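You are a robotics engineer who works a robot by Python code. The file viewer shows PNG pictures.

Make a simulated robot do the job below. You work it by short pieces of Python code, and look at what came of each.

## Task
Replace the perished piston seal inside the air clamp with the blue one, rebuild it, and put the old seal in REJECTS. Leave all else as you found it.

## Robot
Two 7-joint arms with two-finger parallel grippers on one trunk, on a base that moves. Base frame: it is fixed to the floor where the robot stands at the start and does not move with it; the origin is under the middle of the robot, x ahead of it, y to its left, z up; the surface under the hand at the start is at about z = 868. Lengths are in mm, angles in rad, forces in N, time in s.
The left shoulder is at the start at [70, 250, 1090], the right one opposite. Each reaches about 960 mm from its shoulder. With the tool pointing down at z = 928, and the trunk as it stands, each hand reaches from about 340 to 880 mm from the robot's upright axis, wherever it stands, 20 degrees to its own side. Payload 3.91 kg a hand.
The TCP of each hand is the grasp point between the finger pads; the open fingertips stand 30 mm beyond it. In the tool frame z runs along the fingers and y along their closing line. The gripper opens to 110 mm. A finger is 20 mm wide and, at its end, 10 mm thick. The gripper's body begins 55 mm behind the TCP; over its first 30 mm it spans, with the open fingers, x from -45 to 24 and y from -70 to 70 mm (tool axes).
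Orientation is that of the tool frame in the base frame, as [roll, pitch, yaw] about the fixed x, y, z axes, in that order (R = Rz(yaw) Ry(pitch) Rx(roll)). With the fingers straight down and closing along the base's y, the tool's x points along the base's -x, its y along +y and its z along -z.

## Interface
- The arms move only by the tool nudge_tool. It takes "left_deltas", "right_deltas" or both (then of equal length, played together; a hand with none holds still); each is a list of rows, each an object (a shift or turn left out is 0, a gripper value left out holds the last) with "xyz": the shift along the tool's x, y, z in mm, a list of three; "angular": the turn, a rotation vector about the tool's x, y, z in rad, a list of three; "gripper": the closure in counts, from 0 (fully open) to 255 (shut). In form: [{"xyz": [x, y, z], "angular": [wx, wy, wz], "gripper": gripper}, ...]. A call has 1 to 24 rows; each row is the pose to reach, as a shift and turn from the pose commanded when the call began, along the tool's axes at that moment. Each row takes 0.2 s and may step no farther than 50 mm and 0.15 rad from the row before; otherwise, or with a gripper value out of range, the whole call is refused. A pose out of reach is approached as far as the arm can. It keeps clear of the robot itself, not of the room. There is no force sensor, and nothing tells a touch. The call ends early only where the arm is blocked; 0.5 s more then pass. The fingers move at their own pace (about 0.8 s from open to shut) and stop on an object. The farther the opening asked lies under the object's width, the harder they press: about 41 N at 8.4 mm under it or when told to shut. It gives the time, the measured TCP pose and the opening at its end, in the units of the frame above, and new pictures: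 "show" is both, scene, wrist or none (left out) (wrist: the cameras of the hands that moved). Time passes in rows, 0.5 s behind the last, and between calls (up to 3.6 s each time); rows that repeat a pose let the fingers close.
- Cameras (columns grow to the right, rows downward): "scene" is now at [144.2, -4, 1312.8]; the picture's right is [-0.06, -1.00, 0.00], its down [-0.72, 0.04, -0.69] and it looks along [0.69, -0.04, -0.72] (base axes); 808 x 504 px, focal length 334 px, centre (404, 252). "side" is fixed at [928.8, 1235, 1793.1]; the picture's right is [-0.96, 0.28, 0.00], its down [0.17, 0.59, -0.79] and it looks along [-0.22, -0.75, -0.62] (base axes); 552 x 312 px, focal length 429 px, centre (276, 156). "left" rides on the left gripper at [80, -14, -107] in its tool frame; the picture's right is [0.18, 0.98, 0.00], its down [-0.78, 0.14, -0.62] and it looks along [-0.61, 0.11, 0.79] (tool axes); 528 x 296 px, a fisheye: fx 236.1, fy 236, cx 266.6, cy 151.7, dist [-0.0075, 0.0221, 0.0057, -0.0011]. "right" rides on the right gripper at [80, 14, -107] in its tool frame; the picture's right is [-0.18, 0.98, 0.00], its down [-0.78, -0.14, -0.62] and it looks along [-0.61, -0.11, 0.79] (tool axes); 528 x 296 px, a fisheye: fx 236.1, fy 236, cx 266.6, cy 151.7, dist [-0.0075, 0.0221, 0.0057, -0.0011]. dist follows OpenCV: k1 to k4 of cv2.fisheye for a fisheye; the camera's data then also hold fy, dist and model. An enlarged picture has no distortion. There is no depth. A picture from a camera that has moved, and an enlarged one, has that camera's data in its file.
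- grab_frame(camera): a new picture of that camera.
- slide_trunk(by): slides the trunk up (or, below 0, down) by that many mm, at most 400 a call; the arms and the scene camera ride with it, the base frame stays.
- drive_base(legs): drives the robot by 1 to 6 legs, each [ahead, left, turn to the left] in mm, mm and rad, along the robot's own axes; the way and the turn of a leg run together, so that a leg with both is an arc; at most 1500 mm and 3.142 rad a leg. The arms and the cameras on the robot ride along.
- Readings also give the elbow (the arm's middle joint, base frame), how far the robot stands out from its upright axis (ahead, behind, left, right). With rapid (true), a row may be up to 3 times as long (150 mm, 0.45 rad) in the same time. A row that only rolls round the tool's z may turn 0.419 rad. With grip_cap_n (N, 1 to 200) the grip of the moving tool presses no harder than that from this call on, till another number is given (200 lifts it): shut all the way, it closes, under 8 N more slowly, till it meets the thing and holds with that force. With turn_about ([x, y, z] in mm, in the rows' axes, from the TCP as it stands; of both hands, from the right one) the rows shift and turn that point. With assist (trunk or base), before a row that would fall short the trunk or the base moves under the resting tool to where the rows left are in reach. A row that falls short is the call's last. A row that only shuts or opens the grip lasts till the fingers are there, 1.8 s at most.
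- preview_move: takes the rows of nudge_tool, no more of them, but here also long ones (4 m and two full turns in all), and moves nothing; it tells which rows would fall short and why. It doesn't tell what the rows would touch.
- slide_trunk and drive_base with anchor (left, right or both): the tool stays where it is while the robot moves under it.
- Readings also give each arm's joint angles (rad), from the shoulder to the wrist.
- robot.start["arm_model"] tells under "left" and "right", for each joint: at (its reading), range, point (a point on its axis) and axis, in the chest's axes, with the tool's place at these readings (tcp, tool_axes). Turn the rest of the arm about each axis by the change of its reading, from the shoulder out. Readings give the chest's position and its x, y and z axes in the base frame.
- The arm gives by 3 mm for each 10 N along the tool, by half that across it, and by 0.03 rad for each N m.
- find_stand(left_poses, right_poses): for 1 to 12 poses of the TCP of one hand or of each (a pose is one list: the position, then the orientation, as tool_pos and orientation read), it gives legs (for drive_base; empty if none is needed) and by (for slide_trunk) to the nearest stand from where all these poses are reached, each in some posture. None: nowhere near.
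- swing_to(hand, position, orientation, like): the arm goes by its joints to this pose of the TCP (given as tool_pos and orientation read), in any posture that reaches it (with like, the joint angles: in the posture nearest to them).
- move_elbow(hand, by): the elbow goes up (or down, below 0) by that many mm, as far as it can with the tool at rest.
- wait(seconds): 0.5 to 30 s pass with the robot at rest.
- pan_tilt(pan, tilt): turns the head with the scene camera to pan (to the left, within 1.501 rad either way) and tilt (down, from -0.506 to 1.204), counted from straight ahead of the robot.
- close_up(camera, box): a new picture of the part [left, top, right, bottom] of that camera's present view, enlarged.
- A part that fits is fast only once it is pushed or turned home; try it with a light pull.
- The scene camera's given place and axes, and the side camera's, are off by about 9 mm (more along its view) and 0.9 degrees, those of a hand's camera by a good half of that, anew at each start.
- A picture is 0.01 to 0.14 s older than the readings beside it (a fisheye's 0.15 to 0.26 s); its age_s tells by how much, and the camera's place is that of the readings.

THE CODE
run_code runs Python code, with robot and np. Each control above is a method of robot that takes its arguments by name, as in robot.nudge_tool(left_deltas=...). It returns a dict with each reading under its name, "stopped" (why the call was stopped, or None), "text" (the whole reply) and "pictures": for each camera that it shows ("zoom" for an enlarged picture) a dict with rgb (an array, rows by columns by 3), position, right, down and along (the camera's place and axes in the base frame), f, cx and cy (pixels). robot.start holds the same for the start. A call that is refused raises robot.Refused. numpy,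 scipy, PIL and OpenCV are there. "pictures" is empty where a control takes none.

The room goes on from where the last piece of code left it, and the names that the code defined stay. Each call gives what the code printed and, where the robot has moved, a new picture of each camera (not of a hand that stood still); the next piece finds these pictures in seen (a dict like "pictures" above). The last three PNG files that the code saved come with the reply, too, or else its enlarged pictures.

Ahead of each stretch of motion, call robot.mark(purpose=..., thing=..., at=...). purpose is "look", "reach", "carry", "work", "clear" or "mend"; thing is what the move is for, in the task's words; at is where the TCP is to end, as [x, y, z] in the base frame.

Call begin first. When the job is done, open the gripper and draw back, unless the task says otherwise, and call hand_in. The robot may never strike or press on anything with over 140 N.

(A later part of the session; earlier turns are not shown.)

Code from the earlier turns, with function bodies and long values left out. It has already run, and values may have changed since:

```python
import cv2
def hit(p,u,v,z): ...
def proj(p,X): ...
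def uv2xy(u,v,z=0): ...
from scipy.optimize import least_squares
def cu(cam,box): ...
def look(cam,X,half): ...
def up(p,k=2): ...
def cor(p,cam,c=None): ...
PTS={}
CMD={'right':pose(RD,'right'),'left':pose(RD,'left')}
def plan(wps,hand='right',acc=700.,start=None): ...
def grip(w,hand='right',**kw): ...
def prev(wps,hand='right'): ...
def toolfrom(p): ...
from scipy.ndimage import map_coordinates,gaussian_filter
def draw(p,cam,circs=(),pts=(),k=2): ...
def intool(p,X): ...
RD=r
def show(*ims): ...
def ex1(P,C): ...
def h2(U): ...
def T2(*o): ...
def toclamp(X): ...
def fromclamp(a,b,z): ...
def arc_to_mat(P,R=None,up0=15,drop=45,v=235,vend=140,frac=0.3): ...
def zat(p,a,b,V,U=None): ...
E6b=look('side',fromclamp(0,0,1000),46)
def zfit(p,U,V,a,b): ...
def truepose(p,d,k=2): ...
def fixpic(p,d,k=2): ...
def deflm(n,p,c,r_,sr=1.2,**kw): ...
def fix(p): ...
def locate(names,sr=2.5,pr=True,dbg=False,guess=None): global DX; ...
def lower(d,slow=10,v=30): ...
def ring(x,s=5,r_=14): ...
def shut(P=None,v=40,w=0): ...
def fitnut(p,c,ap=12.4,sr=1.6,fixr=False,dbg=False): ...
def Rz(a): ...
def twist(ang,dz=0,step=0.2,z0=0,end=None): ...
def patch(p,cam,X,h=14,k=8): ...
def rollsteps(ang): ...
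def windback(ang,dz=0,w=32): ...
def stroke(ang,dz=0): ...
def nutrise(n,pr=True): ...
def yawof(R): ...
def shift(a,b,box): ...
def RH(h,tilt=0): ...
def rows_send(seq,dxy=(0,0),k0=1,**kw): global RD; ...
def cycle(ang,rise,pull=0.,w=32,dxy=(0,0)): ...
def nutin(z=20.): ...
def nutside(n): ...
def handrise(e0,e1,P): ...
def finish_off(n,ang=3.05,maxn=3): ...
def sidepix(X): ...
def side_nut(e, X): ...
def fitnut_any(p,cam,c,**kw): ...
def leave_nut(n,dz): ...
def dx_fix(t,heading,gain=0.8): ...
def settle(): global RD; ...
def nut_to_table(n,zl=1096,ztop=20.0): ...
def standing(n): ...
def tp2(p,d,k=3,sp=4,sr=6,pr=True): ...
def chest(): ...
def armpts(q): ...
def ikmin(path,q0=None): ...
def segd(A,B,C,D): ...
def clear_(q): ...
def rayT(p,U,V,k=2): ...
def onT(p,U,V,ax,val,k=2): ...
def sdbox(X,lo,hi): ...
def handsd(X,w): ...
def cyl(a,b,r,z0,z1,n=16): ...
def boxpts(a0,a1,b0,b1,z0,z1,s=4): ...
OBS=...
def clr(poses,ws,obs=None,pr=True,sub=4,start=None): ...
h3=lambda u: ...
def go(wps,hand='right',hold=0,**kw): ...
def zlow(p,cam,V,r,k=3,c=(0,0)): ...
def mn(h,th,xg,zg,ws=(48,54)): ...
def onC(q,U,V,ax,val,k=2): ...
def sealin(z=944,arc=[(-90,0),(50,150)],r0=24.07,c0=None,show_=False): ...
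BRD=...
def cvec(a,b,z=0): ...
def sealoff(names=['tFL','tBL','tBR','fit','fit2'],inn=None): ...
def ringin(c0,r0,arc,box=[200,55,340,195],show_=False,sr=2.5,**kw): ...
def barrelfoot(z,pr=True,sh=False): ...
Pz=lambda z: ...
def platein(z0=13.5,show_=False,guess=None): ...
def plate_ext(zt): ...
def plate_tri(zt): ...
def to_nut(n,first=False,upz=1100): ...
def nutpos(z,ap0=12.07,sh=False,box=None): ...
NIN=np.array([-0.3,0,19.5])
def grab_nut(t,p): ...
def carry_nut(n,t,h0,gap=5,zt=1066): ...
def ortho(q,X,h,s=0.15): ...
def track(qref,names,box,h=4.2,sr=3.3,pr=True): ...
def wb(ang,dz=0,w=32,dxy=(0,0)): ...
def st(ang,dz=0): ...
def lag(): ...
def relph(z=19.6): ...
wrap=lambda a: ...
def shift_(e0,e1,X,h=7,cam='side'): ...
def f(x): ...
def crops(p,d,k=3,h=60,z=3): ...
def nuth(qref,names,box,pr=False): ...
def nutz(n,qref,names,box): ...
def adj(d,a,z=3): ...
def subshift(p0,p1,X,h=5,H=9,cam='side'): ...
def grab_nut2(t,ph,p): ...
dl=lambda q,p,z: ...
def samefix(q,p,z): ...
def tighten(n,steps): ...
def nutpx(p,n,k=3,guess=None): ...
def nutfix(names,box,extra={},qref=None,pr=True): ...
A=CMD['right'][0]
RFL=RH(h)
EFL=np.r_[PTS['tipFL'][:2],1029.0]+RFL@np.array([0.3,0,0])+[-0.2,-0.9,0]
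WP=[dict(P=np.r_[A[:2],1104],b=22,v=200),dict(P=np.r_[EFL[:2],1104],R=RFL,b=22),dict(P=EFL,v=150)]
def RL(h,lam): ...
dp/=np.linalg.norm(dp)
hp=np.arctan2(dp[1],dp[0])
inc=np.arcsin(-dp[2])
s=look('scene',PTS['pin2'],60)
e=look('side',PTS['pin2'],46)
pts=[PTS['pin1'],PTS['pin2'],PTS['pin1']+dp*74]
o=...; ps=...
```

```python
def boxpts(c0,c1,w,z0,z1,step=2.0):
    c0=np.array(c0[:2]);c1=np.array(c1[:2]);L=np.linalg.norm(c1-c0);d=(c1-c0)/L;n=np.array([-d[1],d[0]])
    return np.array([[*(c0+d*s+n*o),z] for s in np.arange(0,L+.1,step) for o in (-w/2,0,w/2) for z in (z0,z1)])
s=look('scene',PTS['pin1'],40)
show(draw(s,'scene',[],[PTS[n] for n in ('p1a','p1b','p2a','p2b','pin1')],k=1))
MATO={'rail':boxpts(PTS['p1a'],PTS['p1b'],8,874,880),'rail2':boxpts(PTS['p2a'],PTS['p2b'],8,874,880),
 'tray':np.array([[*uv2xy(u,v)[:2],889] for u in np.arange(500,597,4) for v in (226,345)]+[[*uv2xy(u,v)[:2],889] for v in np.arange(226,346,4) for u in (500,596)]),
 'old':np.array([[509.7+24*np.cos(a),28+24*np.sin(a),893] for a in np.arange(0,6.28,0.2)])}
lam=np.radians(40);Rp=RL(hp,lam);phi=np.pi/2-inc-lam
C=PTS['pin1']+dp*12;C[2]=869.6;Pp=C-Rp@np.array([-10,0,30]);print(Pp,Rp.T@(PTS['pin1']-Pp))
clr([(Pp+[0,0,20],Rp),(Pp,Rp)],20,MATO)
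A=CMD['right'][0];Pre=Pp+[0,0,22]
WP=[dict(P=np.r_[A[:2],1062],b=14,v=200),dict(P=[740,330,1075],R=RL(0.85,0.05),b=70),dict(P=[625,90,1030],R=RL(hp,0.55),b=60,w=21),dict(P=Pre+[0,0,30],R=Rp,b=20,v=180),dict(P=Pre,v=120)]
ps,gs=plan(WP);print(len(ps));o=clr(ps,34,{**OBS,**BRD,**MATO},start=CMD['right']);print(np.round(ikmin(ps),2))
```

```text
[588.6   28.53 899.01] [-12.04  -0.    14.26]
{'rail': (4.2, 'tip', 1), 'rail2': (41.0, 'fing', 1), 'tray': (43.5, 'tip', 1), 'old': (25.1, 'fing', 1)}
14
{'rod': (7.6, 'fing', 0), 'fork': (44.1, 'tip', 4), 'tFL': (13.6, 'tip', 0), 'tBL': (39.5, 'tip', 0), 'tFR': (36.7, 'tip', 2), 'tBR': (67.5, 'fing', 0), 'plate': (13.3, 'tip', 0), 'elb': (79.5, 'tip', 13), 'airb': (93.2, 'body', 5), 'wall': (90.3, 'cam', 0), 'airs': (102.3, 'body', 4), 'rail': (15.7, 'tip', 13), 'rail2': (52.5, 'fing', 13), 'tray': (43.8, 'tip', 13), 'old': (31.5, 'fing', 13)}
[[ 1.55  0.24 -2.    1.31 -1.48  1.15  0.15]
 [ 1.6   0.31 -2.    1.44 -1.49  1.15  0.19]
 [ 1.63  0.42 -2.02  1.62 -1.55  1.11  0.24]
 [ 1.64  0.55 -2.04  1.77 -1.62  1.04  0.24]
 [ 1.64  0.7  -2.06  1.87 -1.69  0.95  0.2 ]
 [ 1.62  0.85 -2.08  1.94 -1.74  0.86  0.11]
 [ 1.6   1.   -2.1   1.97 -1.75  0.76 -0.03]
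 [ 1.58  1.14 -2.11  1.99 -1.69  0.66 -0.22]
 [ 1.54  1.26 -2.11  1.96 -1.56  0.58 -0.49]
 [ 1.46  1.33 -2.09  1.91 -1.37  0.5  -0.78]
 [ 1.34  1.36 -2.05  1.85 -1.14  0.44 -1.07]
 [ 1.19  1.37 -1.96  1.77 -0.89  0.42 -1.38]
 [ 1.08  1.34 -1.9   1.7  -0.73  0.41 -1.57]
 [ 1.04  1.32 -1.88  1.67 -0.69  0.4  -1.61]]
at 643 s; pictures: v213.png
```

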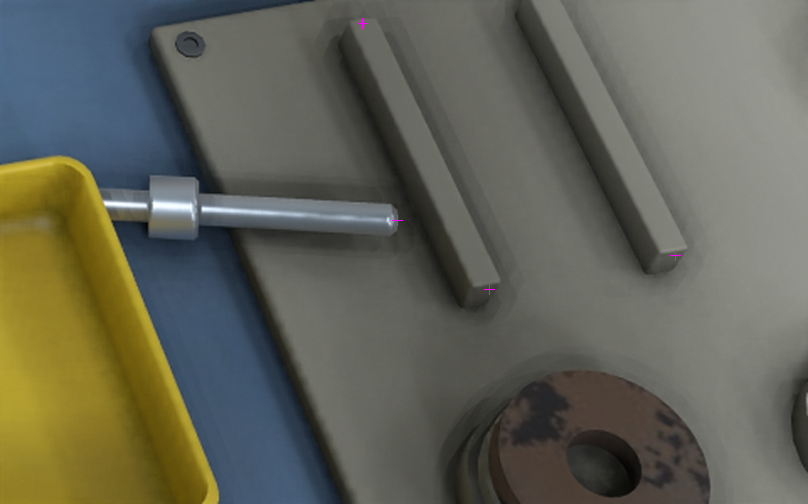

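```python
prev(WP)
robot.mark(purpose='clear',thing='nut',at=[float(x) for x in np.r_[A[:2],1062]])
grip(33)
robot.mark(purpose='reach',thing='guide pin',at=[float(x) for x in Pp])
go(WP);settle()
BP=[200,40,350,190]
p=cu('right',BP)
pts=[PTS['pin1'],PTS['pin2'],PTS['pin1']+dp*74,PTS['p1a'],PTS['p1b']]
show(draw(p,'right',[],pts,k=3))
s=look('scene',PTS['pin1'],40);e=look('side',PTS['pin1'],46)
show(draw(s,'scene',[],pts,k=1),draw(e,'side',[],pts,k=1))
```

```text
14 every row is in reach
t 643.7 rows 1 meas [ 819.5  382.3 1028.2] m-c [ 0.5  0.1 -0.8] rot mrad [-4. -1.  1.] w 33.6 q [ 1.53  0.24 -2.01  1.32 -1.49  1.13  0.17] 
t 647.6 rows 14 meas [588.8  29.1 919.3] m-c [ 0.2  0.6 -1.7] rot mrad [ 0. -1. -1.] w 21.8 q [ 1.04  1.32 -1.9   1.68 -0.69  0.39 -1.62]
at 648 s; pictures: scene, right, side, v214.png, v215.png
```

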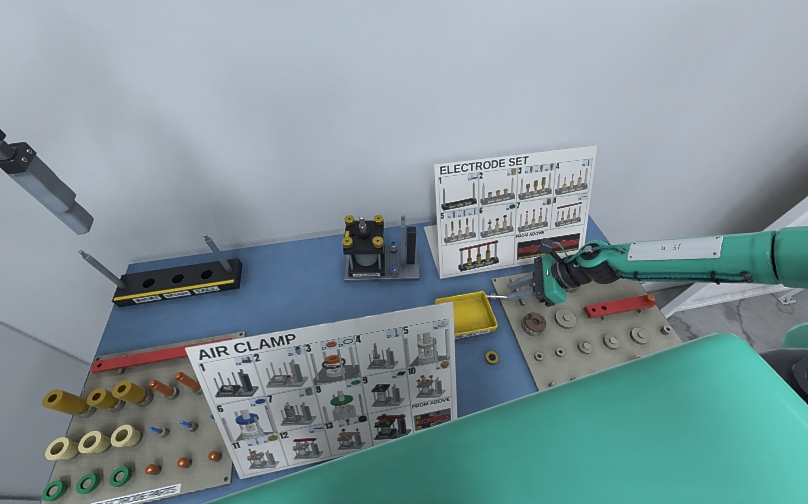

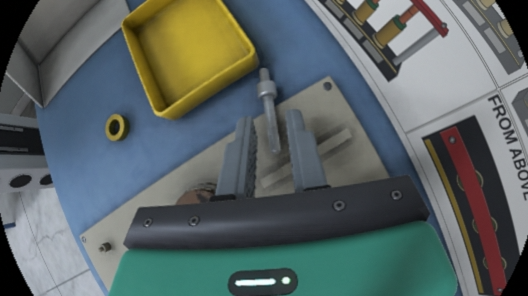

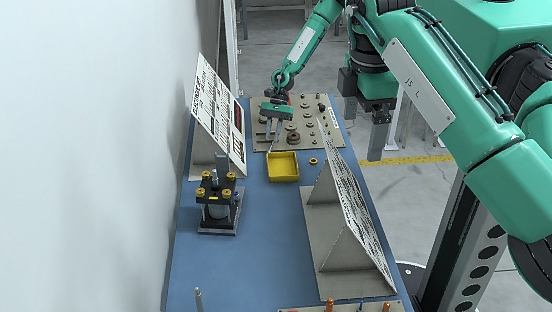

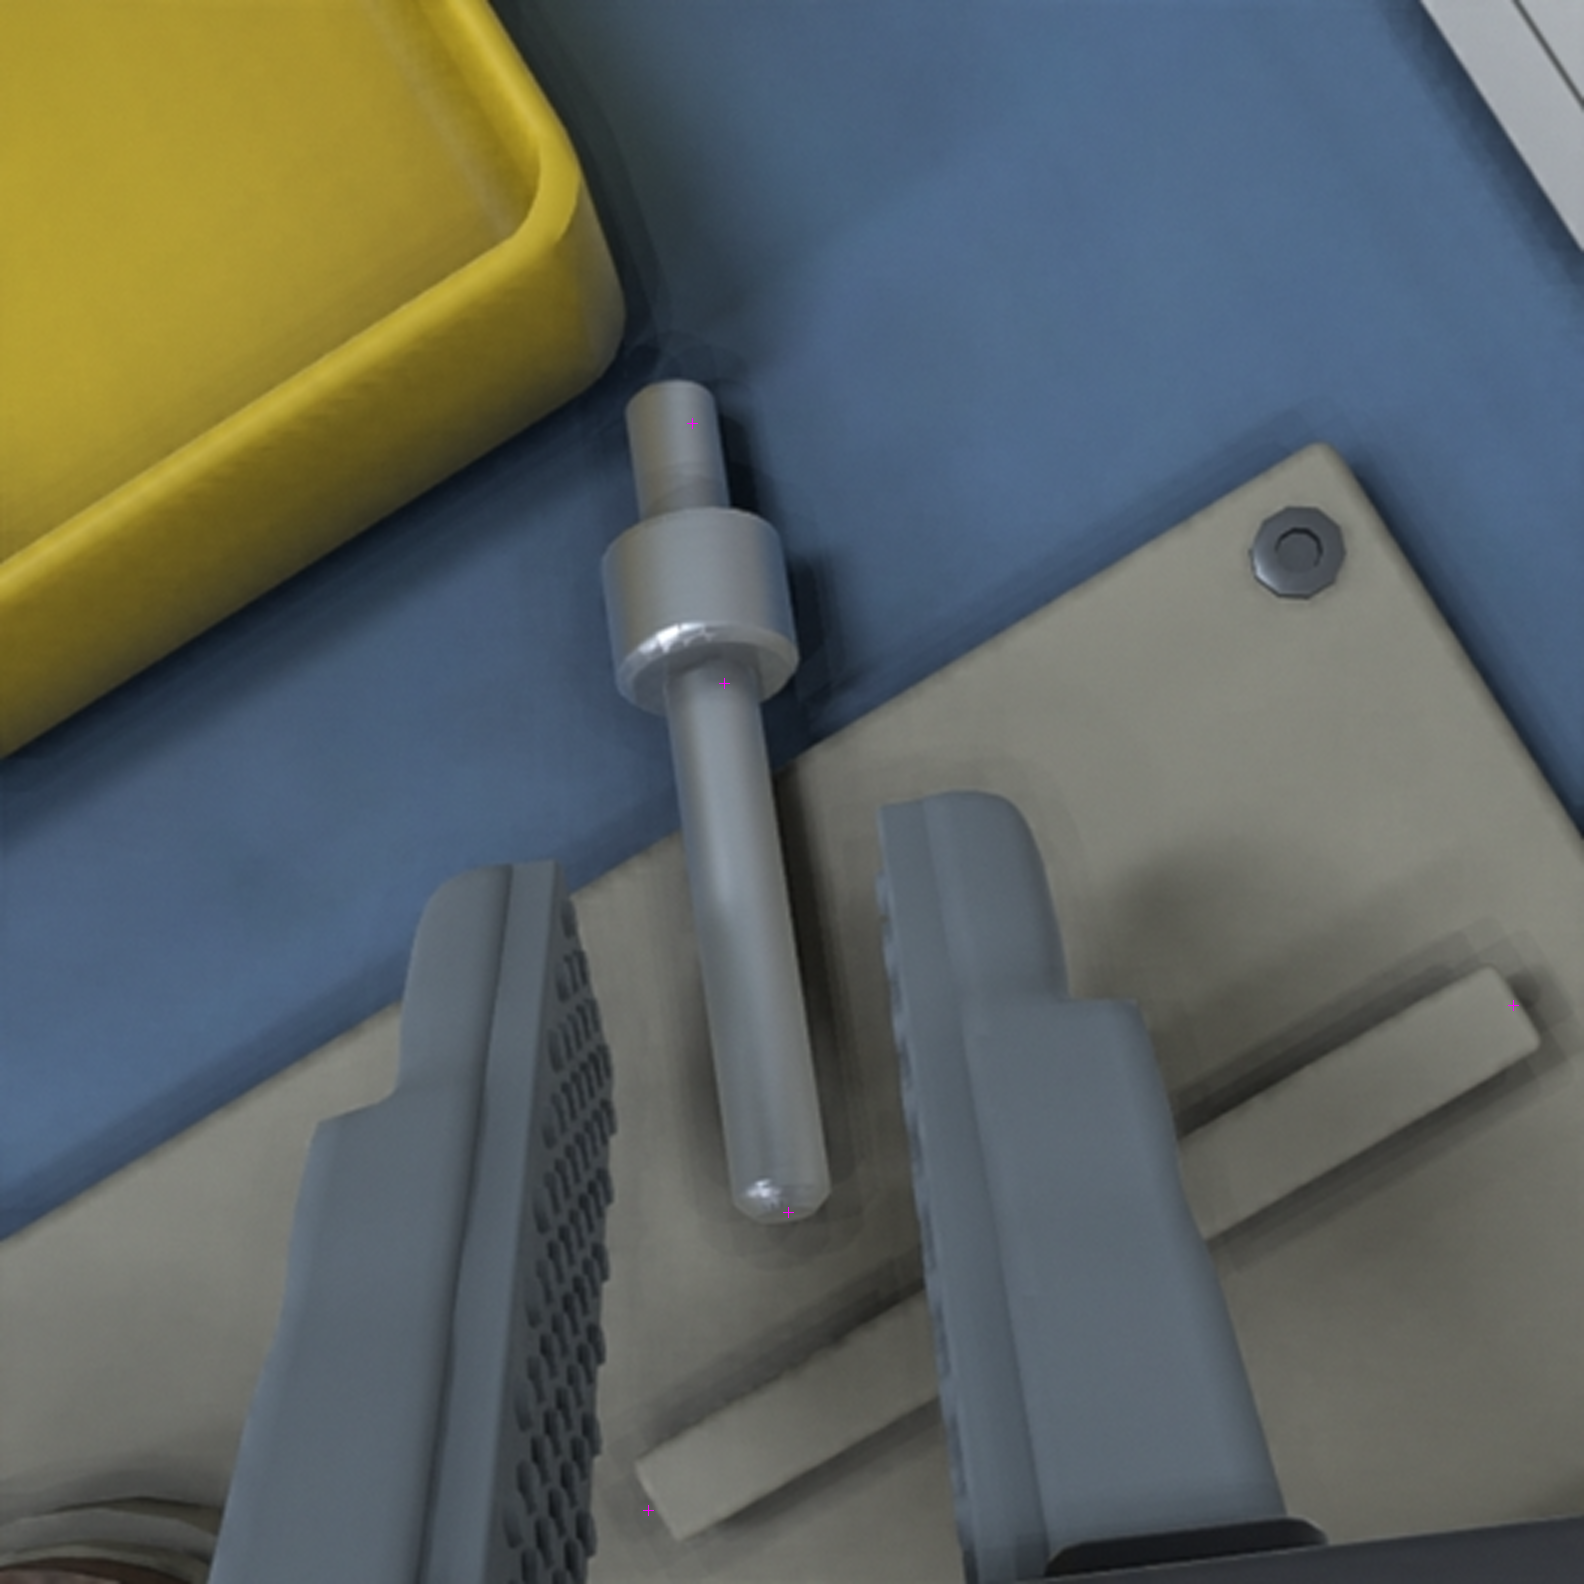

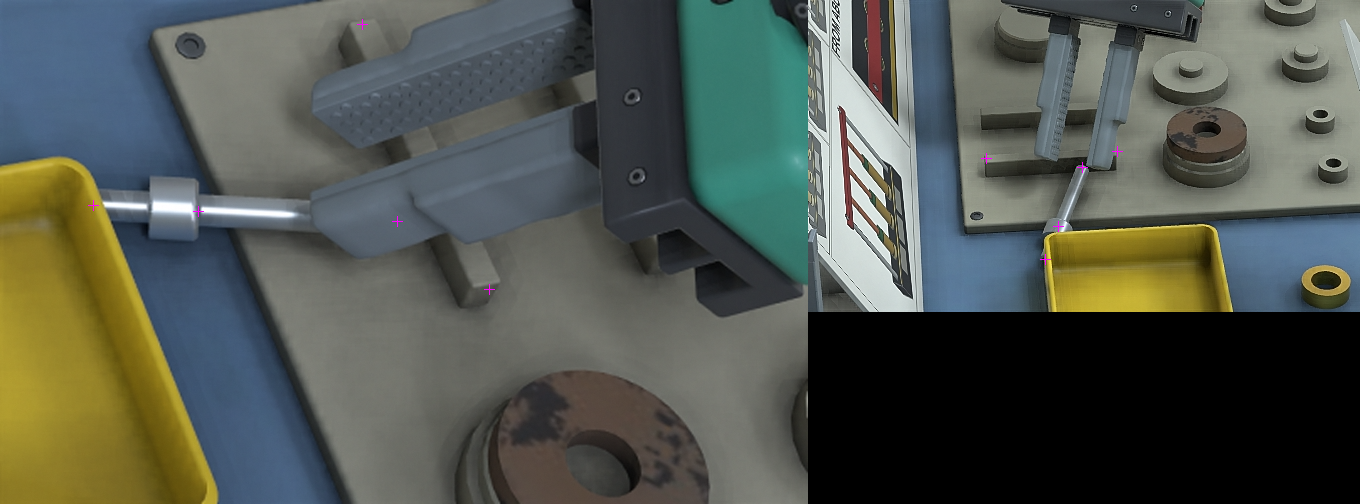

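```python
PG=dict(r=4.0,rc=7.5,s1=48.6,s2=59.6,L=75.5)
def pinpts(o,T,d,g,smin=3,ends=True):
    """silhouette points (X, outward normal) of the pin seen from o"""
    X=[];N=[]
    for r,a,b,n in ((g['r'],smin,g['s1']-6,22),(g['rc'],g['s1']+1.2,g['s2']-1.2,8),(g['r'],g['s2']+g.get('hid',4.5),g['L']-1.5,8)):
        for s in np.linspace(a,b,n):
            C=T+d*s;v=o-C;v=v-d*(v@d);D=np.linalg.norm(v);v/=D;n_=np.cross(d,v);ca=r/D;sa=np.sqrt(1-ca*ca)
            for sg in(1,-1): m=ca*v+sg*sa*n_;X.append(C+r*m);N.append(m)
    if ends:
        for r,s,sg in ((g['rc']-0.35,g['s2']-0.2,1),(g['r']-0.5,g['L']-0.2,1),(g['rc']-0.35,g['s1']+0.2,-1),(g['r']-0.9,0.2,-1)):
            if s<1 and smin>3: continue
            C=T+d*s;v=o-C;side=np.sign(v@d)*sg;v=v-d*(v@d);v/=np.linalg.norm(v);n_=np.cross(d,v)
            A=np.radians([-30,-15,0,15,30]) if r<5 else np.radians([-62,-54,-46,46,54,62])
            for a in A:
                m=(-1 if side>0 else 1)*np.cos(a)*v+np.sin(a)*n_;X.append(C+r*m);N.append(sg*d)
    return np.array(X),np.array(N)
def pinfit(views,T,d,g=PG,free=(),sr=1.6,prior=None,smin=3,it=4,mask=None,pr=True):
    g=dict(g);T=np.array(T,float);d=np.array(d,float)
    ims=[gaussian_filter(p['rgb'].astype(float),(0.8,0.8,0)) for p,cam in views];Qs=[cor(p,cam) for p,cam in views]
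    for k in range(it):
        obs=[]
        for vi,(Q,im) in enumerate(zip(Qs,ims)):
            X,N=pinpts(np.array(Q['position']),T,d,g,smin);uv=proj(Q,X);n2=proj(Q,X+N*0.5)-uv;sc=np.linalg.norm(n2,axis=1)*2;n2/=np.linalg.norm(n2,axis=1)[:,None];sc=np.median(sc)
            t=np.linspace(-sr,sr,61)*sc;S=uv[:,None]+n2[:,None]*t[None,:,None]
            v=np.stack([map_coordinates(im[...,j],[S[...,1],S[...,0]],order=1,mode='nearest') for j in range(3)],-1);gr=np.linalg.norm(np.gradient(v,axis=1),axis=-1)
            j=gr.argmax(1);w=np.sqrt(np.minimum(gr.max(1)/np.median(gr.max(1)),1.2))*(j>0)*(j<60)
            if mask is not None: w=w*mask(vi,X,uv)
            obs.append((S[np.arange(len(j)),j],n2,w,sc))
        e1=np.cross(d,[0.3,0.5,0.2]);e1/=np.linalg.norm(e1);e2=np.cross(d,e1)
        def un(x):
            dd=d+e1*x[3]/50+e2*x[4]/50;gg=dict(g)
            for i,n in enumerate(free): gg[n]=g[n]+x[5+i]
            return T+x[:3],dd/np.linalg.norm(dd),gg
        def f(x):
            T_,d_,g_=un(x);r=[]
            for Q,(E,n2,w,sc) in zip(Qs,obs): r.append(w*((proj(Q,pinpts(np.array(Q['position']),T_,d_,g_,smin)[0])-E)*n2).sum(1)/sc)
            return np.concatenate(r+([prior(T_,d_,g_)] if prior else []))
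        s=least_squares(f,np.zeros(5+len(free)),loss='cauchy',f_scale=0.12);T,d,g=un(s.x);sr=max(sr*0.55,0.5)
    if pr: print('   inliers',round(float(np.mean(np.abs(s.fun)<0.15)),2),{n:round(g[n],2) for n in free})
    return T,d,g
def pindraw(p,cam,T,d,g,k=2,smin=3):
    Q=cor(p,cam);im=up(p,k).copy()
    for u,v in (proj(Q,pinpts(np.array(Q['position']),T,d,g,smin)[0])+.5)*k-.5: cv2.circle(im,(int(round(u)),int(round(v))),1,(0,255,0),-1)
    return im
Q=cor(p,'right');h3_=lambda u,v,z:hit(Q,(u+.5)/3-.5,(v+.5)/3-.5,z)
T0=h3_(778,1208,880.3);B0=h3_(670,397,863.8+0.0);d0=(B0-T0)/np.linalg.norm(B0-T0);print(T0,B0,np.linalg.norm(B0-T0))
pri=lambda T,d,g:np.array([0.1*(T[2]-880.3),0.1*(T[2]+48*d[2]-869.4)])
T,d,g=pinfit([(p,'right')],T0,d0,free=('r','rc','s1','s2','L'),prior=pri)
print(T.round(2),d.round(3),np.degrees(np.arcsin(-d[2])),np.arctan2(d[1],d[0]),'in tool',intool(p,T).round(2),(toolfrom(p)[1].T@d).round(3))
show(pindraw(p,'right',T,d,g,k=3))
```

```text
[588.2   29.29 880.3 ] [629.01  91.21 863.8 ] 75.97056031802842
   inliers 0.94 {'r': np.float64(4.02), 'rc': np.float64(8.02), 's1': np.float64(48.75), 's2': np.float64(61.06), 'L': np.float64(76.15)}
[588.16  28.51 880.05] [ 0.53  0.82 -0.22] 12.500919765782843 0.9958339768211212 in tool [-25.92  -0.64  30.69] [ 0.61 -0.02  0.79]
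at 648 s; pictures: v216.png
```

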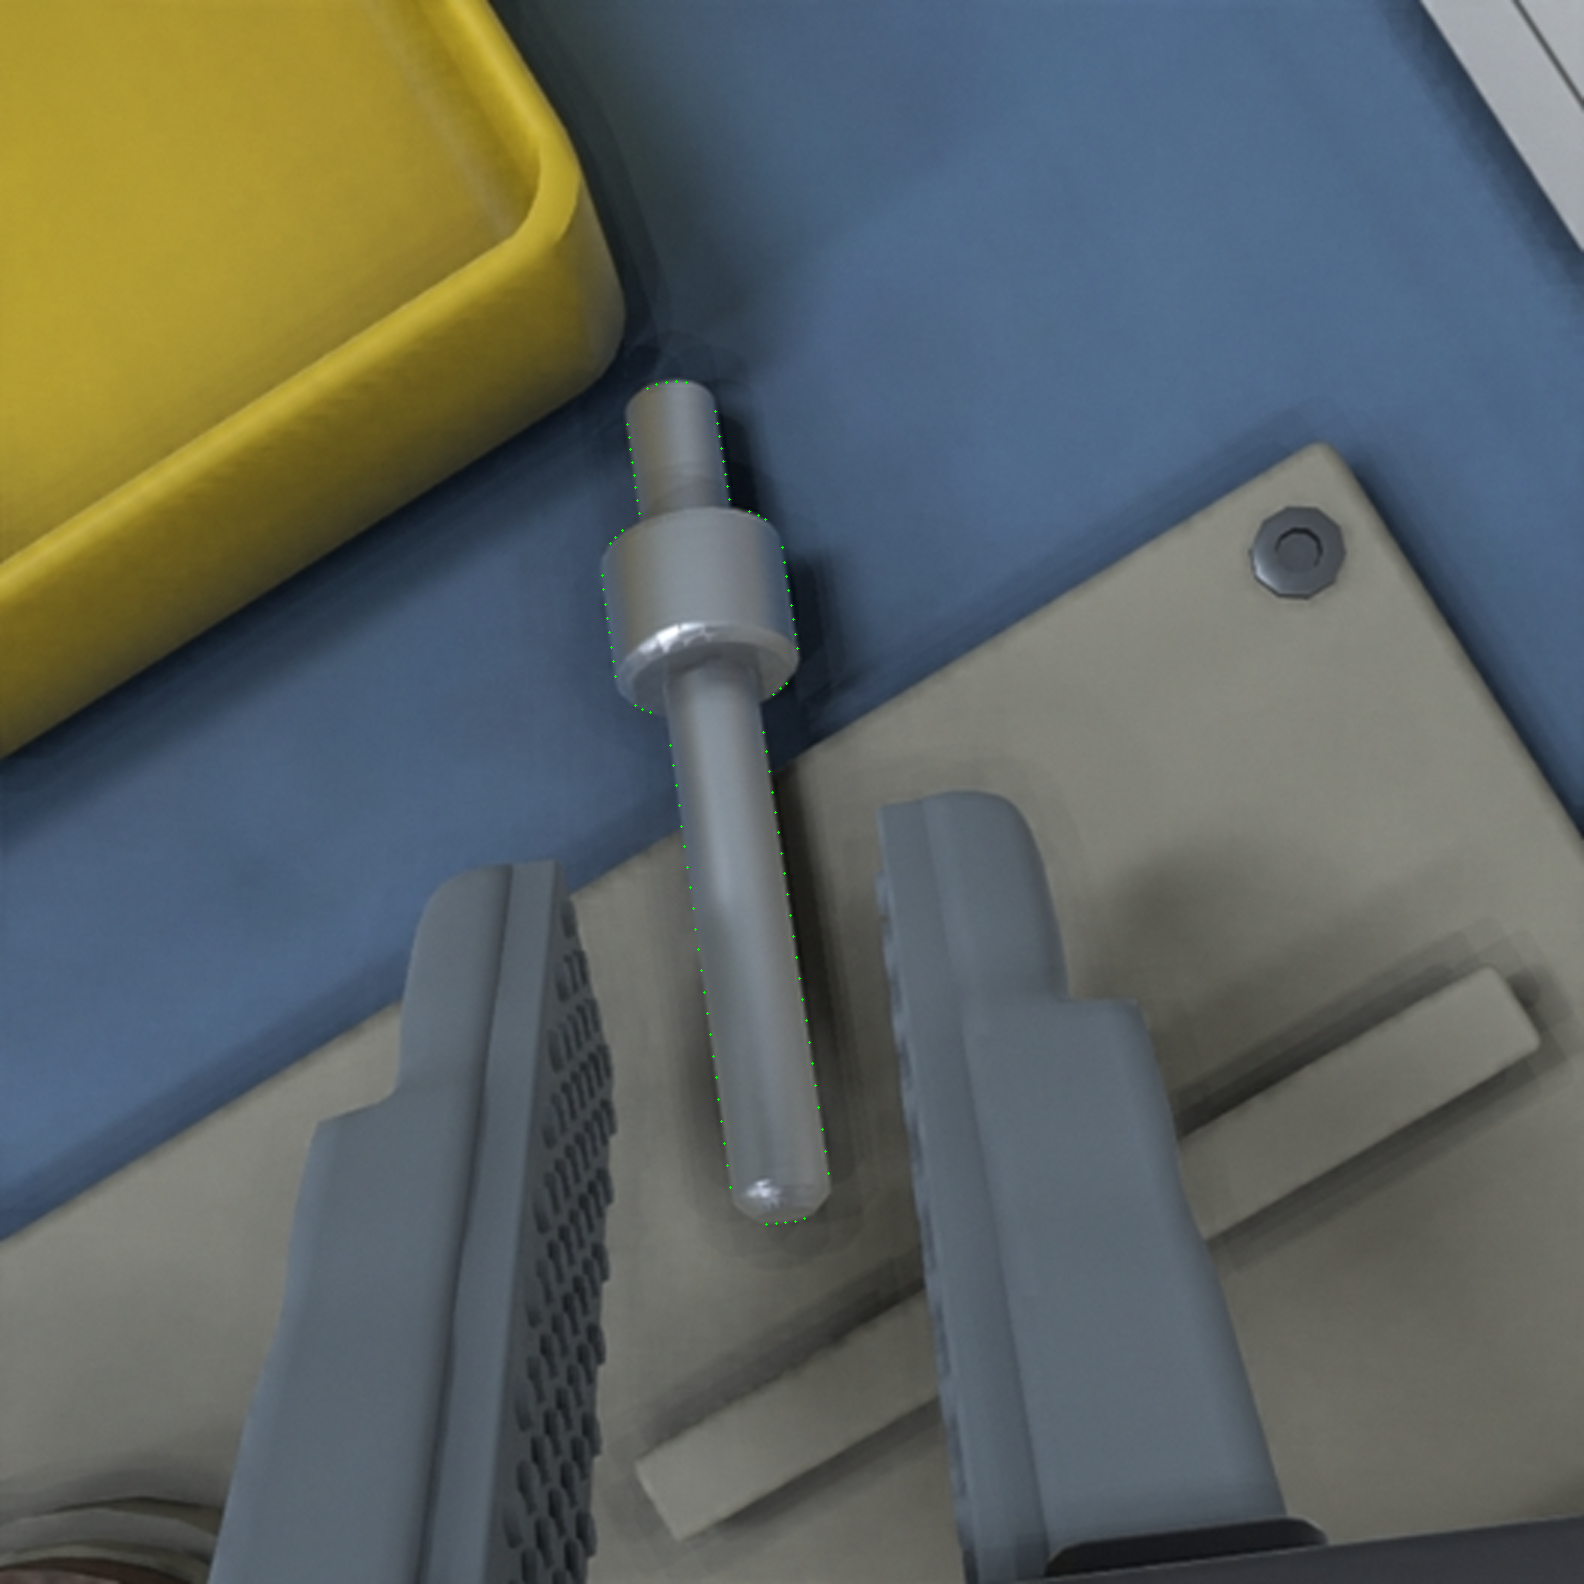

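```python
PG=dict(r=4.0,rc=8.0,s1=48.5,s2=60.7,L=75.8)
Rp2=Rz(0.018)@Rp;P,R=toolfrom(p);lat=R[:,1]*(-0.55-0.018*0*1)
go([dict(P=np.r_[CMD['right'][0][:2]+lat[:2],Pp[2]],R=Rp2,v=60)]);settle()
p=cu('right',BP);P,R=toolfrom(p)
T,d,g=pinfit([(p,'right')],P+R@np.array([-12,0,14.3]),R@np.array([0.61,0,0.79]),PG,sr=2.5)
print(T.round(2),np.degrees(np.arcsin(-d[2])),'in tool',intool(p,T).round(2),(R.T@d).round(3),'corner',(P+R@[-10,0,30]).round(1))
show(pindraw(p,'right',T,d,g,k=2))
s=look('scene',PTS['pin1'],40);e=look('side',PTS['pin1'],46)
pts=[P+R@[x,y,30] for x in(-10,10) for y in (-10.9,10.9)]
show(draw(s,'scene',[],pts,k=1),draw(e,'side',[],pts,k=1))
```

```text
t 649.1 rows 3 meas [589.5  30.2 897.4] m-c [ 1.4  1.4 -1.6] rot mrad [ 2.  3. -2.] w 21.8 q [ 1.02  1.28 -1.91  1.63 -0.6   0.39 -1.72] 
   inliers 0.92 {}
[589.27  29.24 878.58] 11.994177706270023 in tool [-12.57   0.28  13.7 ] [ 0.61 -0.    0.79] corner [595.8  39.9 867.8]
at 650 s; pictures: scene, right, side, v217.png, v218.png
```

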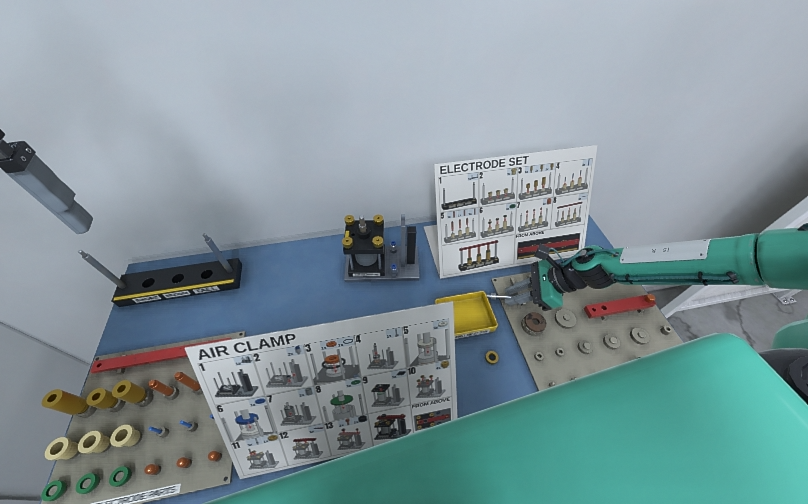

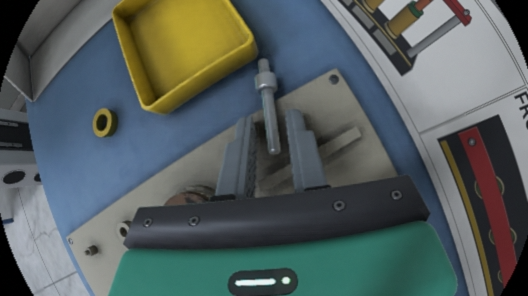

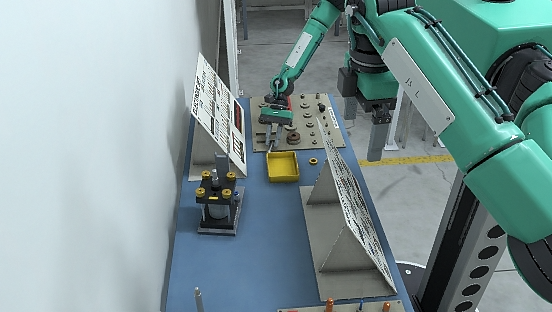

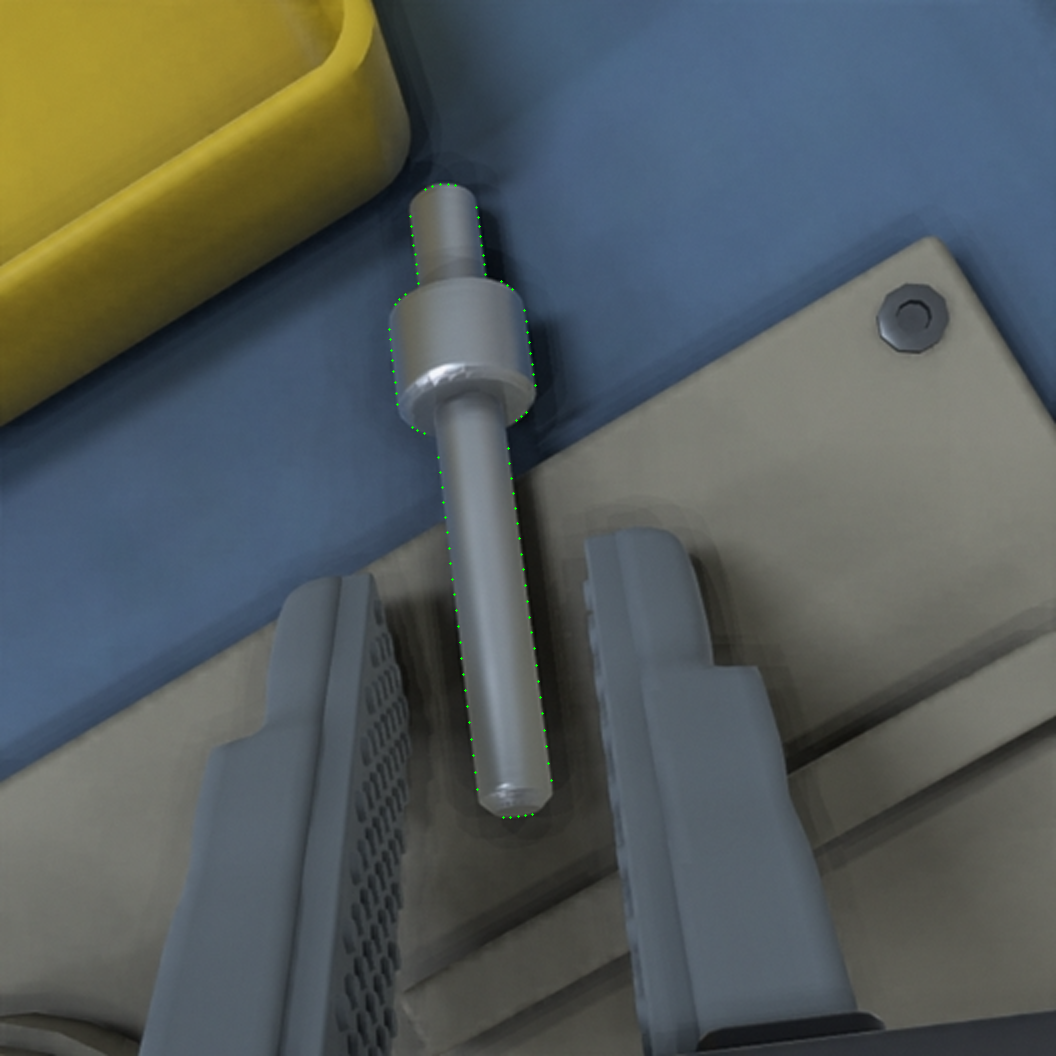

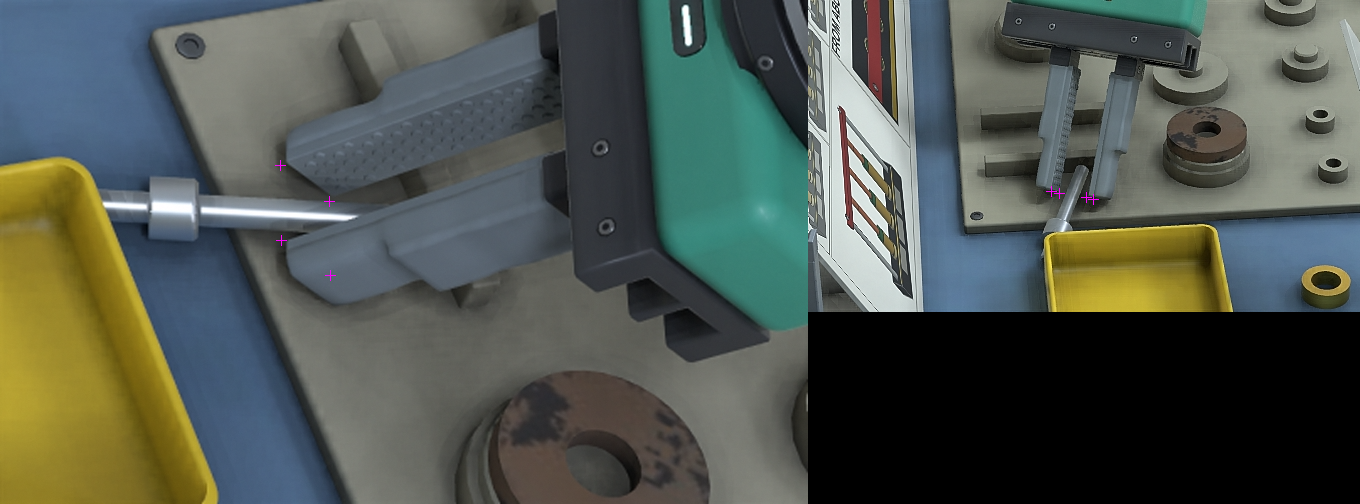

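```python
TP=intool(p,T);DP=R.T@d
grip(0);settle()
def pinin(sh=False,sr=1.6):
    global TP,DP
    p=cu('right',BP);P,R=toolfrom(p)
    T,d,g=pinfit([(p,'right')],P+R@TP,R@DP,PG,sr=sr,smin=3,pr=False)
    TP=intool(p,T);DP=R.T@d;print('   pin top in tool',TP.round(2),'dir',(DP*1000).round(0),'stub end',(TP+DP*PG['L']).round(2),'w',RD['right_width'])
    if sh: show(pindraw(p,'right',T,d,g,k=2))
    return p
p=pinin()
robot.mark(purpose='carry',thing='guide pin',at=[849.3,361.0,1052.0])
go([dict(P=CMD['right'][0]+[0,0,14],v=50)]);settle();p=pinin(True)
```

```text
t 650.2 rows 1 meas [589.6  29.8 897.6] m-c [ 1.5  1.  -1.4] rot mrad [ 2.  3. -2.] w 6.1 q [ 1.02  1.28 -1.91  1.63 -0.6   0.39 -1.72] 
   pin top in tool [-12.92  -0.21  14.69] dir [624.   5. 782.] stub end [34.36  0.19 73.93] w 6.1
t 651.6 rows 2 meas [589.5  29.9 913.2] m-c [1.4 1.1 0.2] rot mrad [ 1.  2. -4.] w 6.1 q [ 1.07  1.31 -1.93  1.66 -0.65  0.4  -1.66] 
   pin top in tool [-13.35  -0.06  15.16] dir [631.   3. 776.] stub end [34.45  0.16 74.  ] w 6.1
at 652 s; pictures: scene, right, side, v219.png
```

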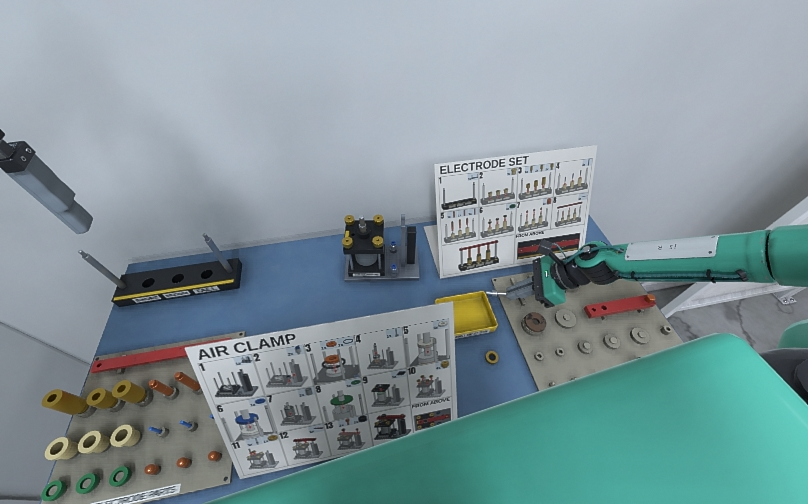

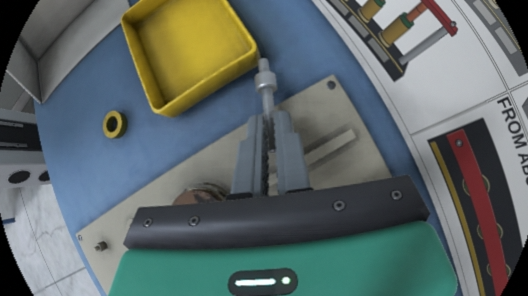

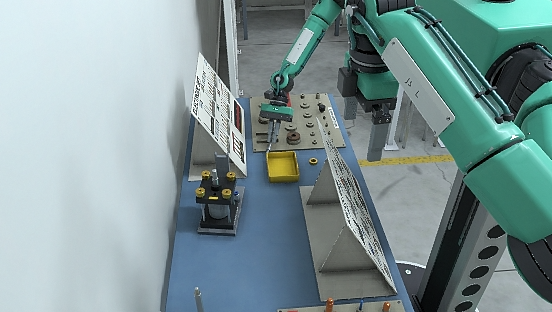

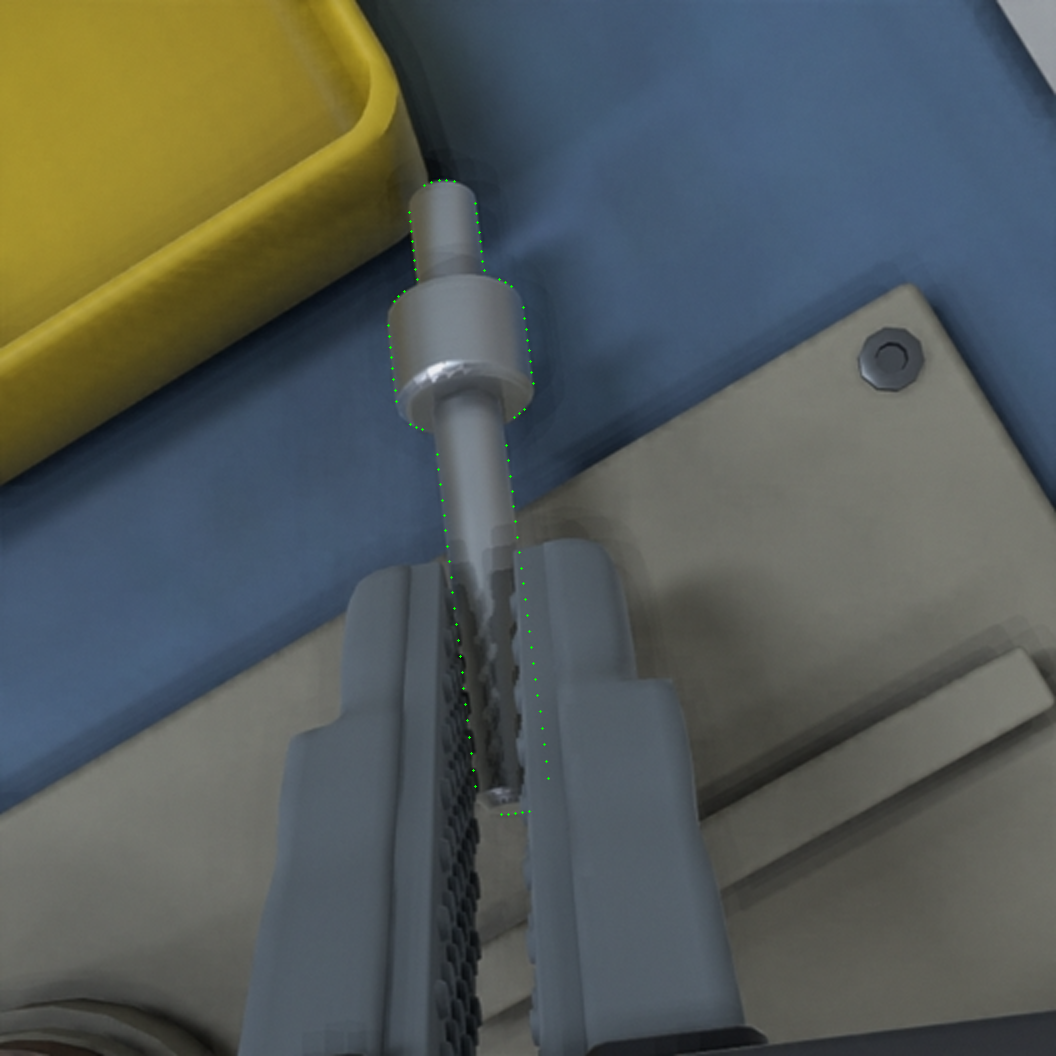

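```python
PINREF=p
def pinin(sh=False,sr=1.2):
    global TP,DP
    p=cu('right',BP);P,R=toolfrom(p)
    T,d,g=pinfit([(p,'right')],P+R@TP,R@DP,PG,sr=sr,smin=31,pr=False,prior=lambda T,d,g:np.array([0.15*(R.T@(T+d*12-P))[1],8*(R.T@d-DP0)[0],8*(R.T@d-DP0)[1]]))
    TP=intool(p,T);DP=R.T@d;print('   pin top in tool',TP.round(2),'dir',(DP*1000).round(0),'stub end',(TP+DP*PG['L']).round(2),'w',RD['right_width'])
    if sh: show(pindraw(p,'right',T,d,g,k=2,smin=31))
    return p
DP0=np.array([0.615,0.002,0.7885]);p=pinin()
phi=np.arctan2(DP0[0],DP0[2]);print(np.degrees(phi));hI=1.5;Ri=RL(hI,-phi);SE=TP+DP*PG['L']
Pins=PTS['gph']+[0,0,9]-Ri@SE;print(Pins)
A=CMD['right'][0]
WP=[dict(P=A+[0,0,25],b=15,v=90),dict(P=[650,150,1040],R=RL(1.12,0.2),b=70,v=140),dict(P=[775,375,1104],R=RL(hI,-phi+0.08),b=50,v=140),dict(P=np.r_[Pins[:2],1104],R=Ri,b=14,v=120),dict(P=Pins,v=60)]
ps,gs=plan(WP);print(len(ps));o=clr(ps,8,{**OBS,**BRD,**MATO},start=CMD['right']);print(np.round(ikmin(ps),2)[::3],np.round(ikmin(ps),2)[-1])
print([toclamp(P+R@SE).round(0).tolist() for P,R in ps]);prev(WP)
```

```text
pin top in tool [-12.53  -0.1   14.11] dir [620.   4. 784.] stub end [34.5   0.21 73.56] w 6.1
37.952875510533026
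[ 850.35  378.98 1077.32]
23
{'rod': (12.8, 'tip', 22), 'fork': (52.5, 'tip', 14), 'tFL': (47.6, 'tip', 22), 'tBL': (49.3, 'tip', 22), 'tFR': (62.3, 'tip', 15), 'tBR': (81.8, 'tip', 22), 'plate': (58.2, 'tip', 22), 'elb': (89.2, 'tip', 0), 'airb': (97.0, 'body', 9), 'wall': (88.9, 'body', 22), 'airs': (105.5, 'body', 11), 'rail': (16.8, 'tip', 0), 'rail2': (53.6, 'fing', 0), 'tray': (46.9, 'tip', 0), 'old': (36.6, 'fing', 0)}
[[ 1.1   1.32 -1.95  1.68 -0.68  0.41 -1.62]
 [ 1.46  1.26 -2.17  1.86 -1.41  0.5  -0.79]
 [ 1.62  1.07 -2.18  1.95 -1.68  0.79 -0.35]
 [ 1.69  0.79 -2.16  1.91 -1.69  1.03 -0.19]
 [ 1.72  0.5  -2.15  1.77 -1.62  1.24 -0.16]
 [ 1.72  0.22 -2.14  1.55 -1.53  1.44 -0.24]
 [ 1.68 -0.02 -2.16  1.22 -1.5   1.62 -0.43]
 [ 1.6  -0.13 -2.2   0.93 -1.53  1.64 -0.59]] [ 1.58 -0.14 -2.21  0.91 -1.53  1.63 -0.59]
[[-109.0, -305.0, 891.0], [-109.0, -297.0, 908.0], [-108.0, -278.0, 919.0], [-108.0, -260.0, 930.0], [-108.0, -242.0, 941.0], [-107.0, -224.0, 953.0], [-106.0, -206.0, 962.0], [-105.0, -187.0, 970.0], [-103.0, -169.0, 977.0], [-100.0, -150.0, 981.0], [-97.0, -131.0, 985.0], [-94.0, -112.0, 989.0], [-91.0, -93.0, 994.0], [-88.0, -75.0, 998.0], [-84.0, -56.0, 1004.0], [-80.0, -38.0, 1010.0], [-76.0, -20.0, 1016.0], [-64.0, -2.0, 1021.0], [-44.0, 11.0, 1024.0], [-22.0, 19.0, 1024.0], [-3.0, 26.0, 1020.0], [-0.0, 26.0, 1007.0], [-0.0, 26.0, 998.0]]
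23 every row is in reach
at 652 s; pictures: scene, side, 1373_zoom.png
```

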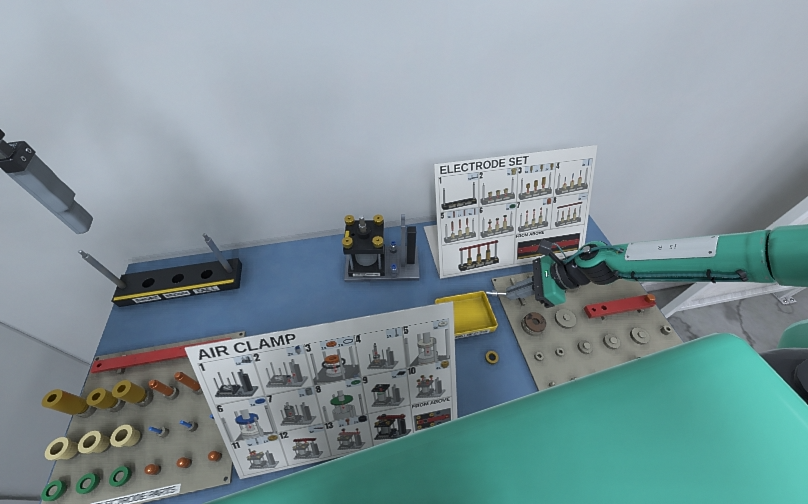

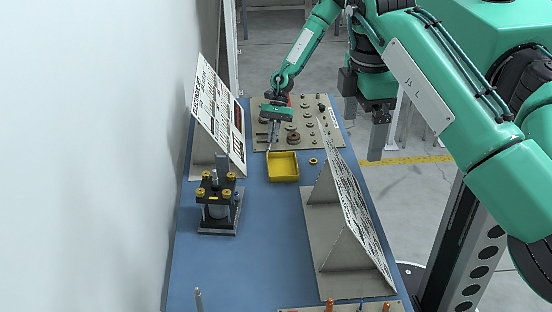

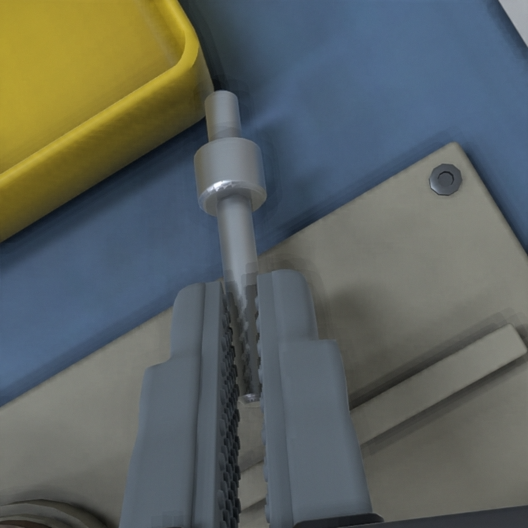

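```python
WP[0]=dict(P=A+[0,0,30],b=15,v=90);WP[2]['P']=np.array([785,398,1107.]);WP[3]['P']=np.r_[Pins[:2]+[0,2],1107]
ps,gs=plan(WP);print(len(ps),[toclamp(P+R@SE).round(0).tolist() for P,R in ps])
robot.mark(purpose='carry',thing='guide pin',at=[float(x) for x in Pins-[0,0,24]])
go(WP);settle()
p=pinin(True)
BI=[170,0,370,200];p2=cu('right',BI)
show(draw(p2,'right',[(PTS['gph'],4.6)],[PTS[n] for n in ['nFL2','nBL2','nBR2','nFR2','rod2']],k=3))
s=look('scene',PTS['gph']+[0,0,30],40);e=look('side',PTS['gph']+[0,0,30],46)
show(draw(s,'scene',[(PTS['gph'],4.6)],[PTS[n] for n in ['nFL2','nBL2','nBR2','nFR2','rod2']],k=1),draw(e,'side',[(PTS['gph'],4.6)],[],k=1))
```

```text
24 [[-109.0, -305.0, 890.0], [-109.0, -302.0, 908.0], [-109.0, -285.0, 919.0], [-108.0, -267.0, 929.0], [-108.0, -249.0, 939.0], [-107.0, -232.0, 949.0], [-106.0, -214.0, 959.0], [-105.0, -196.0, 967.0], [-104.0, -177.0, 974.0], [-102.0, -157.0, 979.0], [-99.0, -137.0, 984.0], [-96.0, -116.0, 987.0], [-93.0, -96.0, 992.0], [-90.0, -75.0, 996.0], [-86.0, -55.0, 1001.0], [-82.0, -35.0, 1007.0], [-78.0, -15.0, 1013.0], [-74.0, 5.0, 1019.0], [-61.0, 21.0, 1025.0], [-39.0, 27.0, 1027.0], [-16.0, 28.0, 1027.0], [-1.0, 28.0, 1019.0], [-0.0, 27.0, 1007.0], [-0.0, 26.0, 998.0]]
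t 657.9 rows 24 meas [ 849.8  378.9 1077.1] m-c [-0.5 -0.1 -0.2] rot mrad [ 2. -5.  3.] w 6.1 q [ 1.6  -0.11 -2.19  0.97 -1.54  1.63 -0.56] 
   pin top in tool [-12.12  -0.05  13.78] dir [614.   3. 789.] stub end [34.43  0.2  73.6 ] w 6.1
at 658 s; pictures: scene, right, side, v220.png, v221.png, v222.png
```

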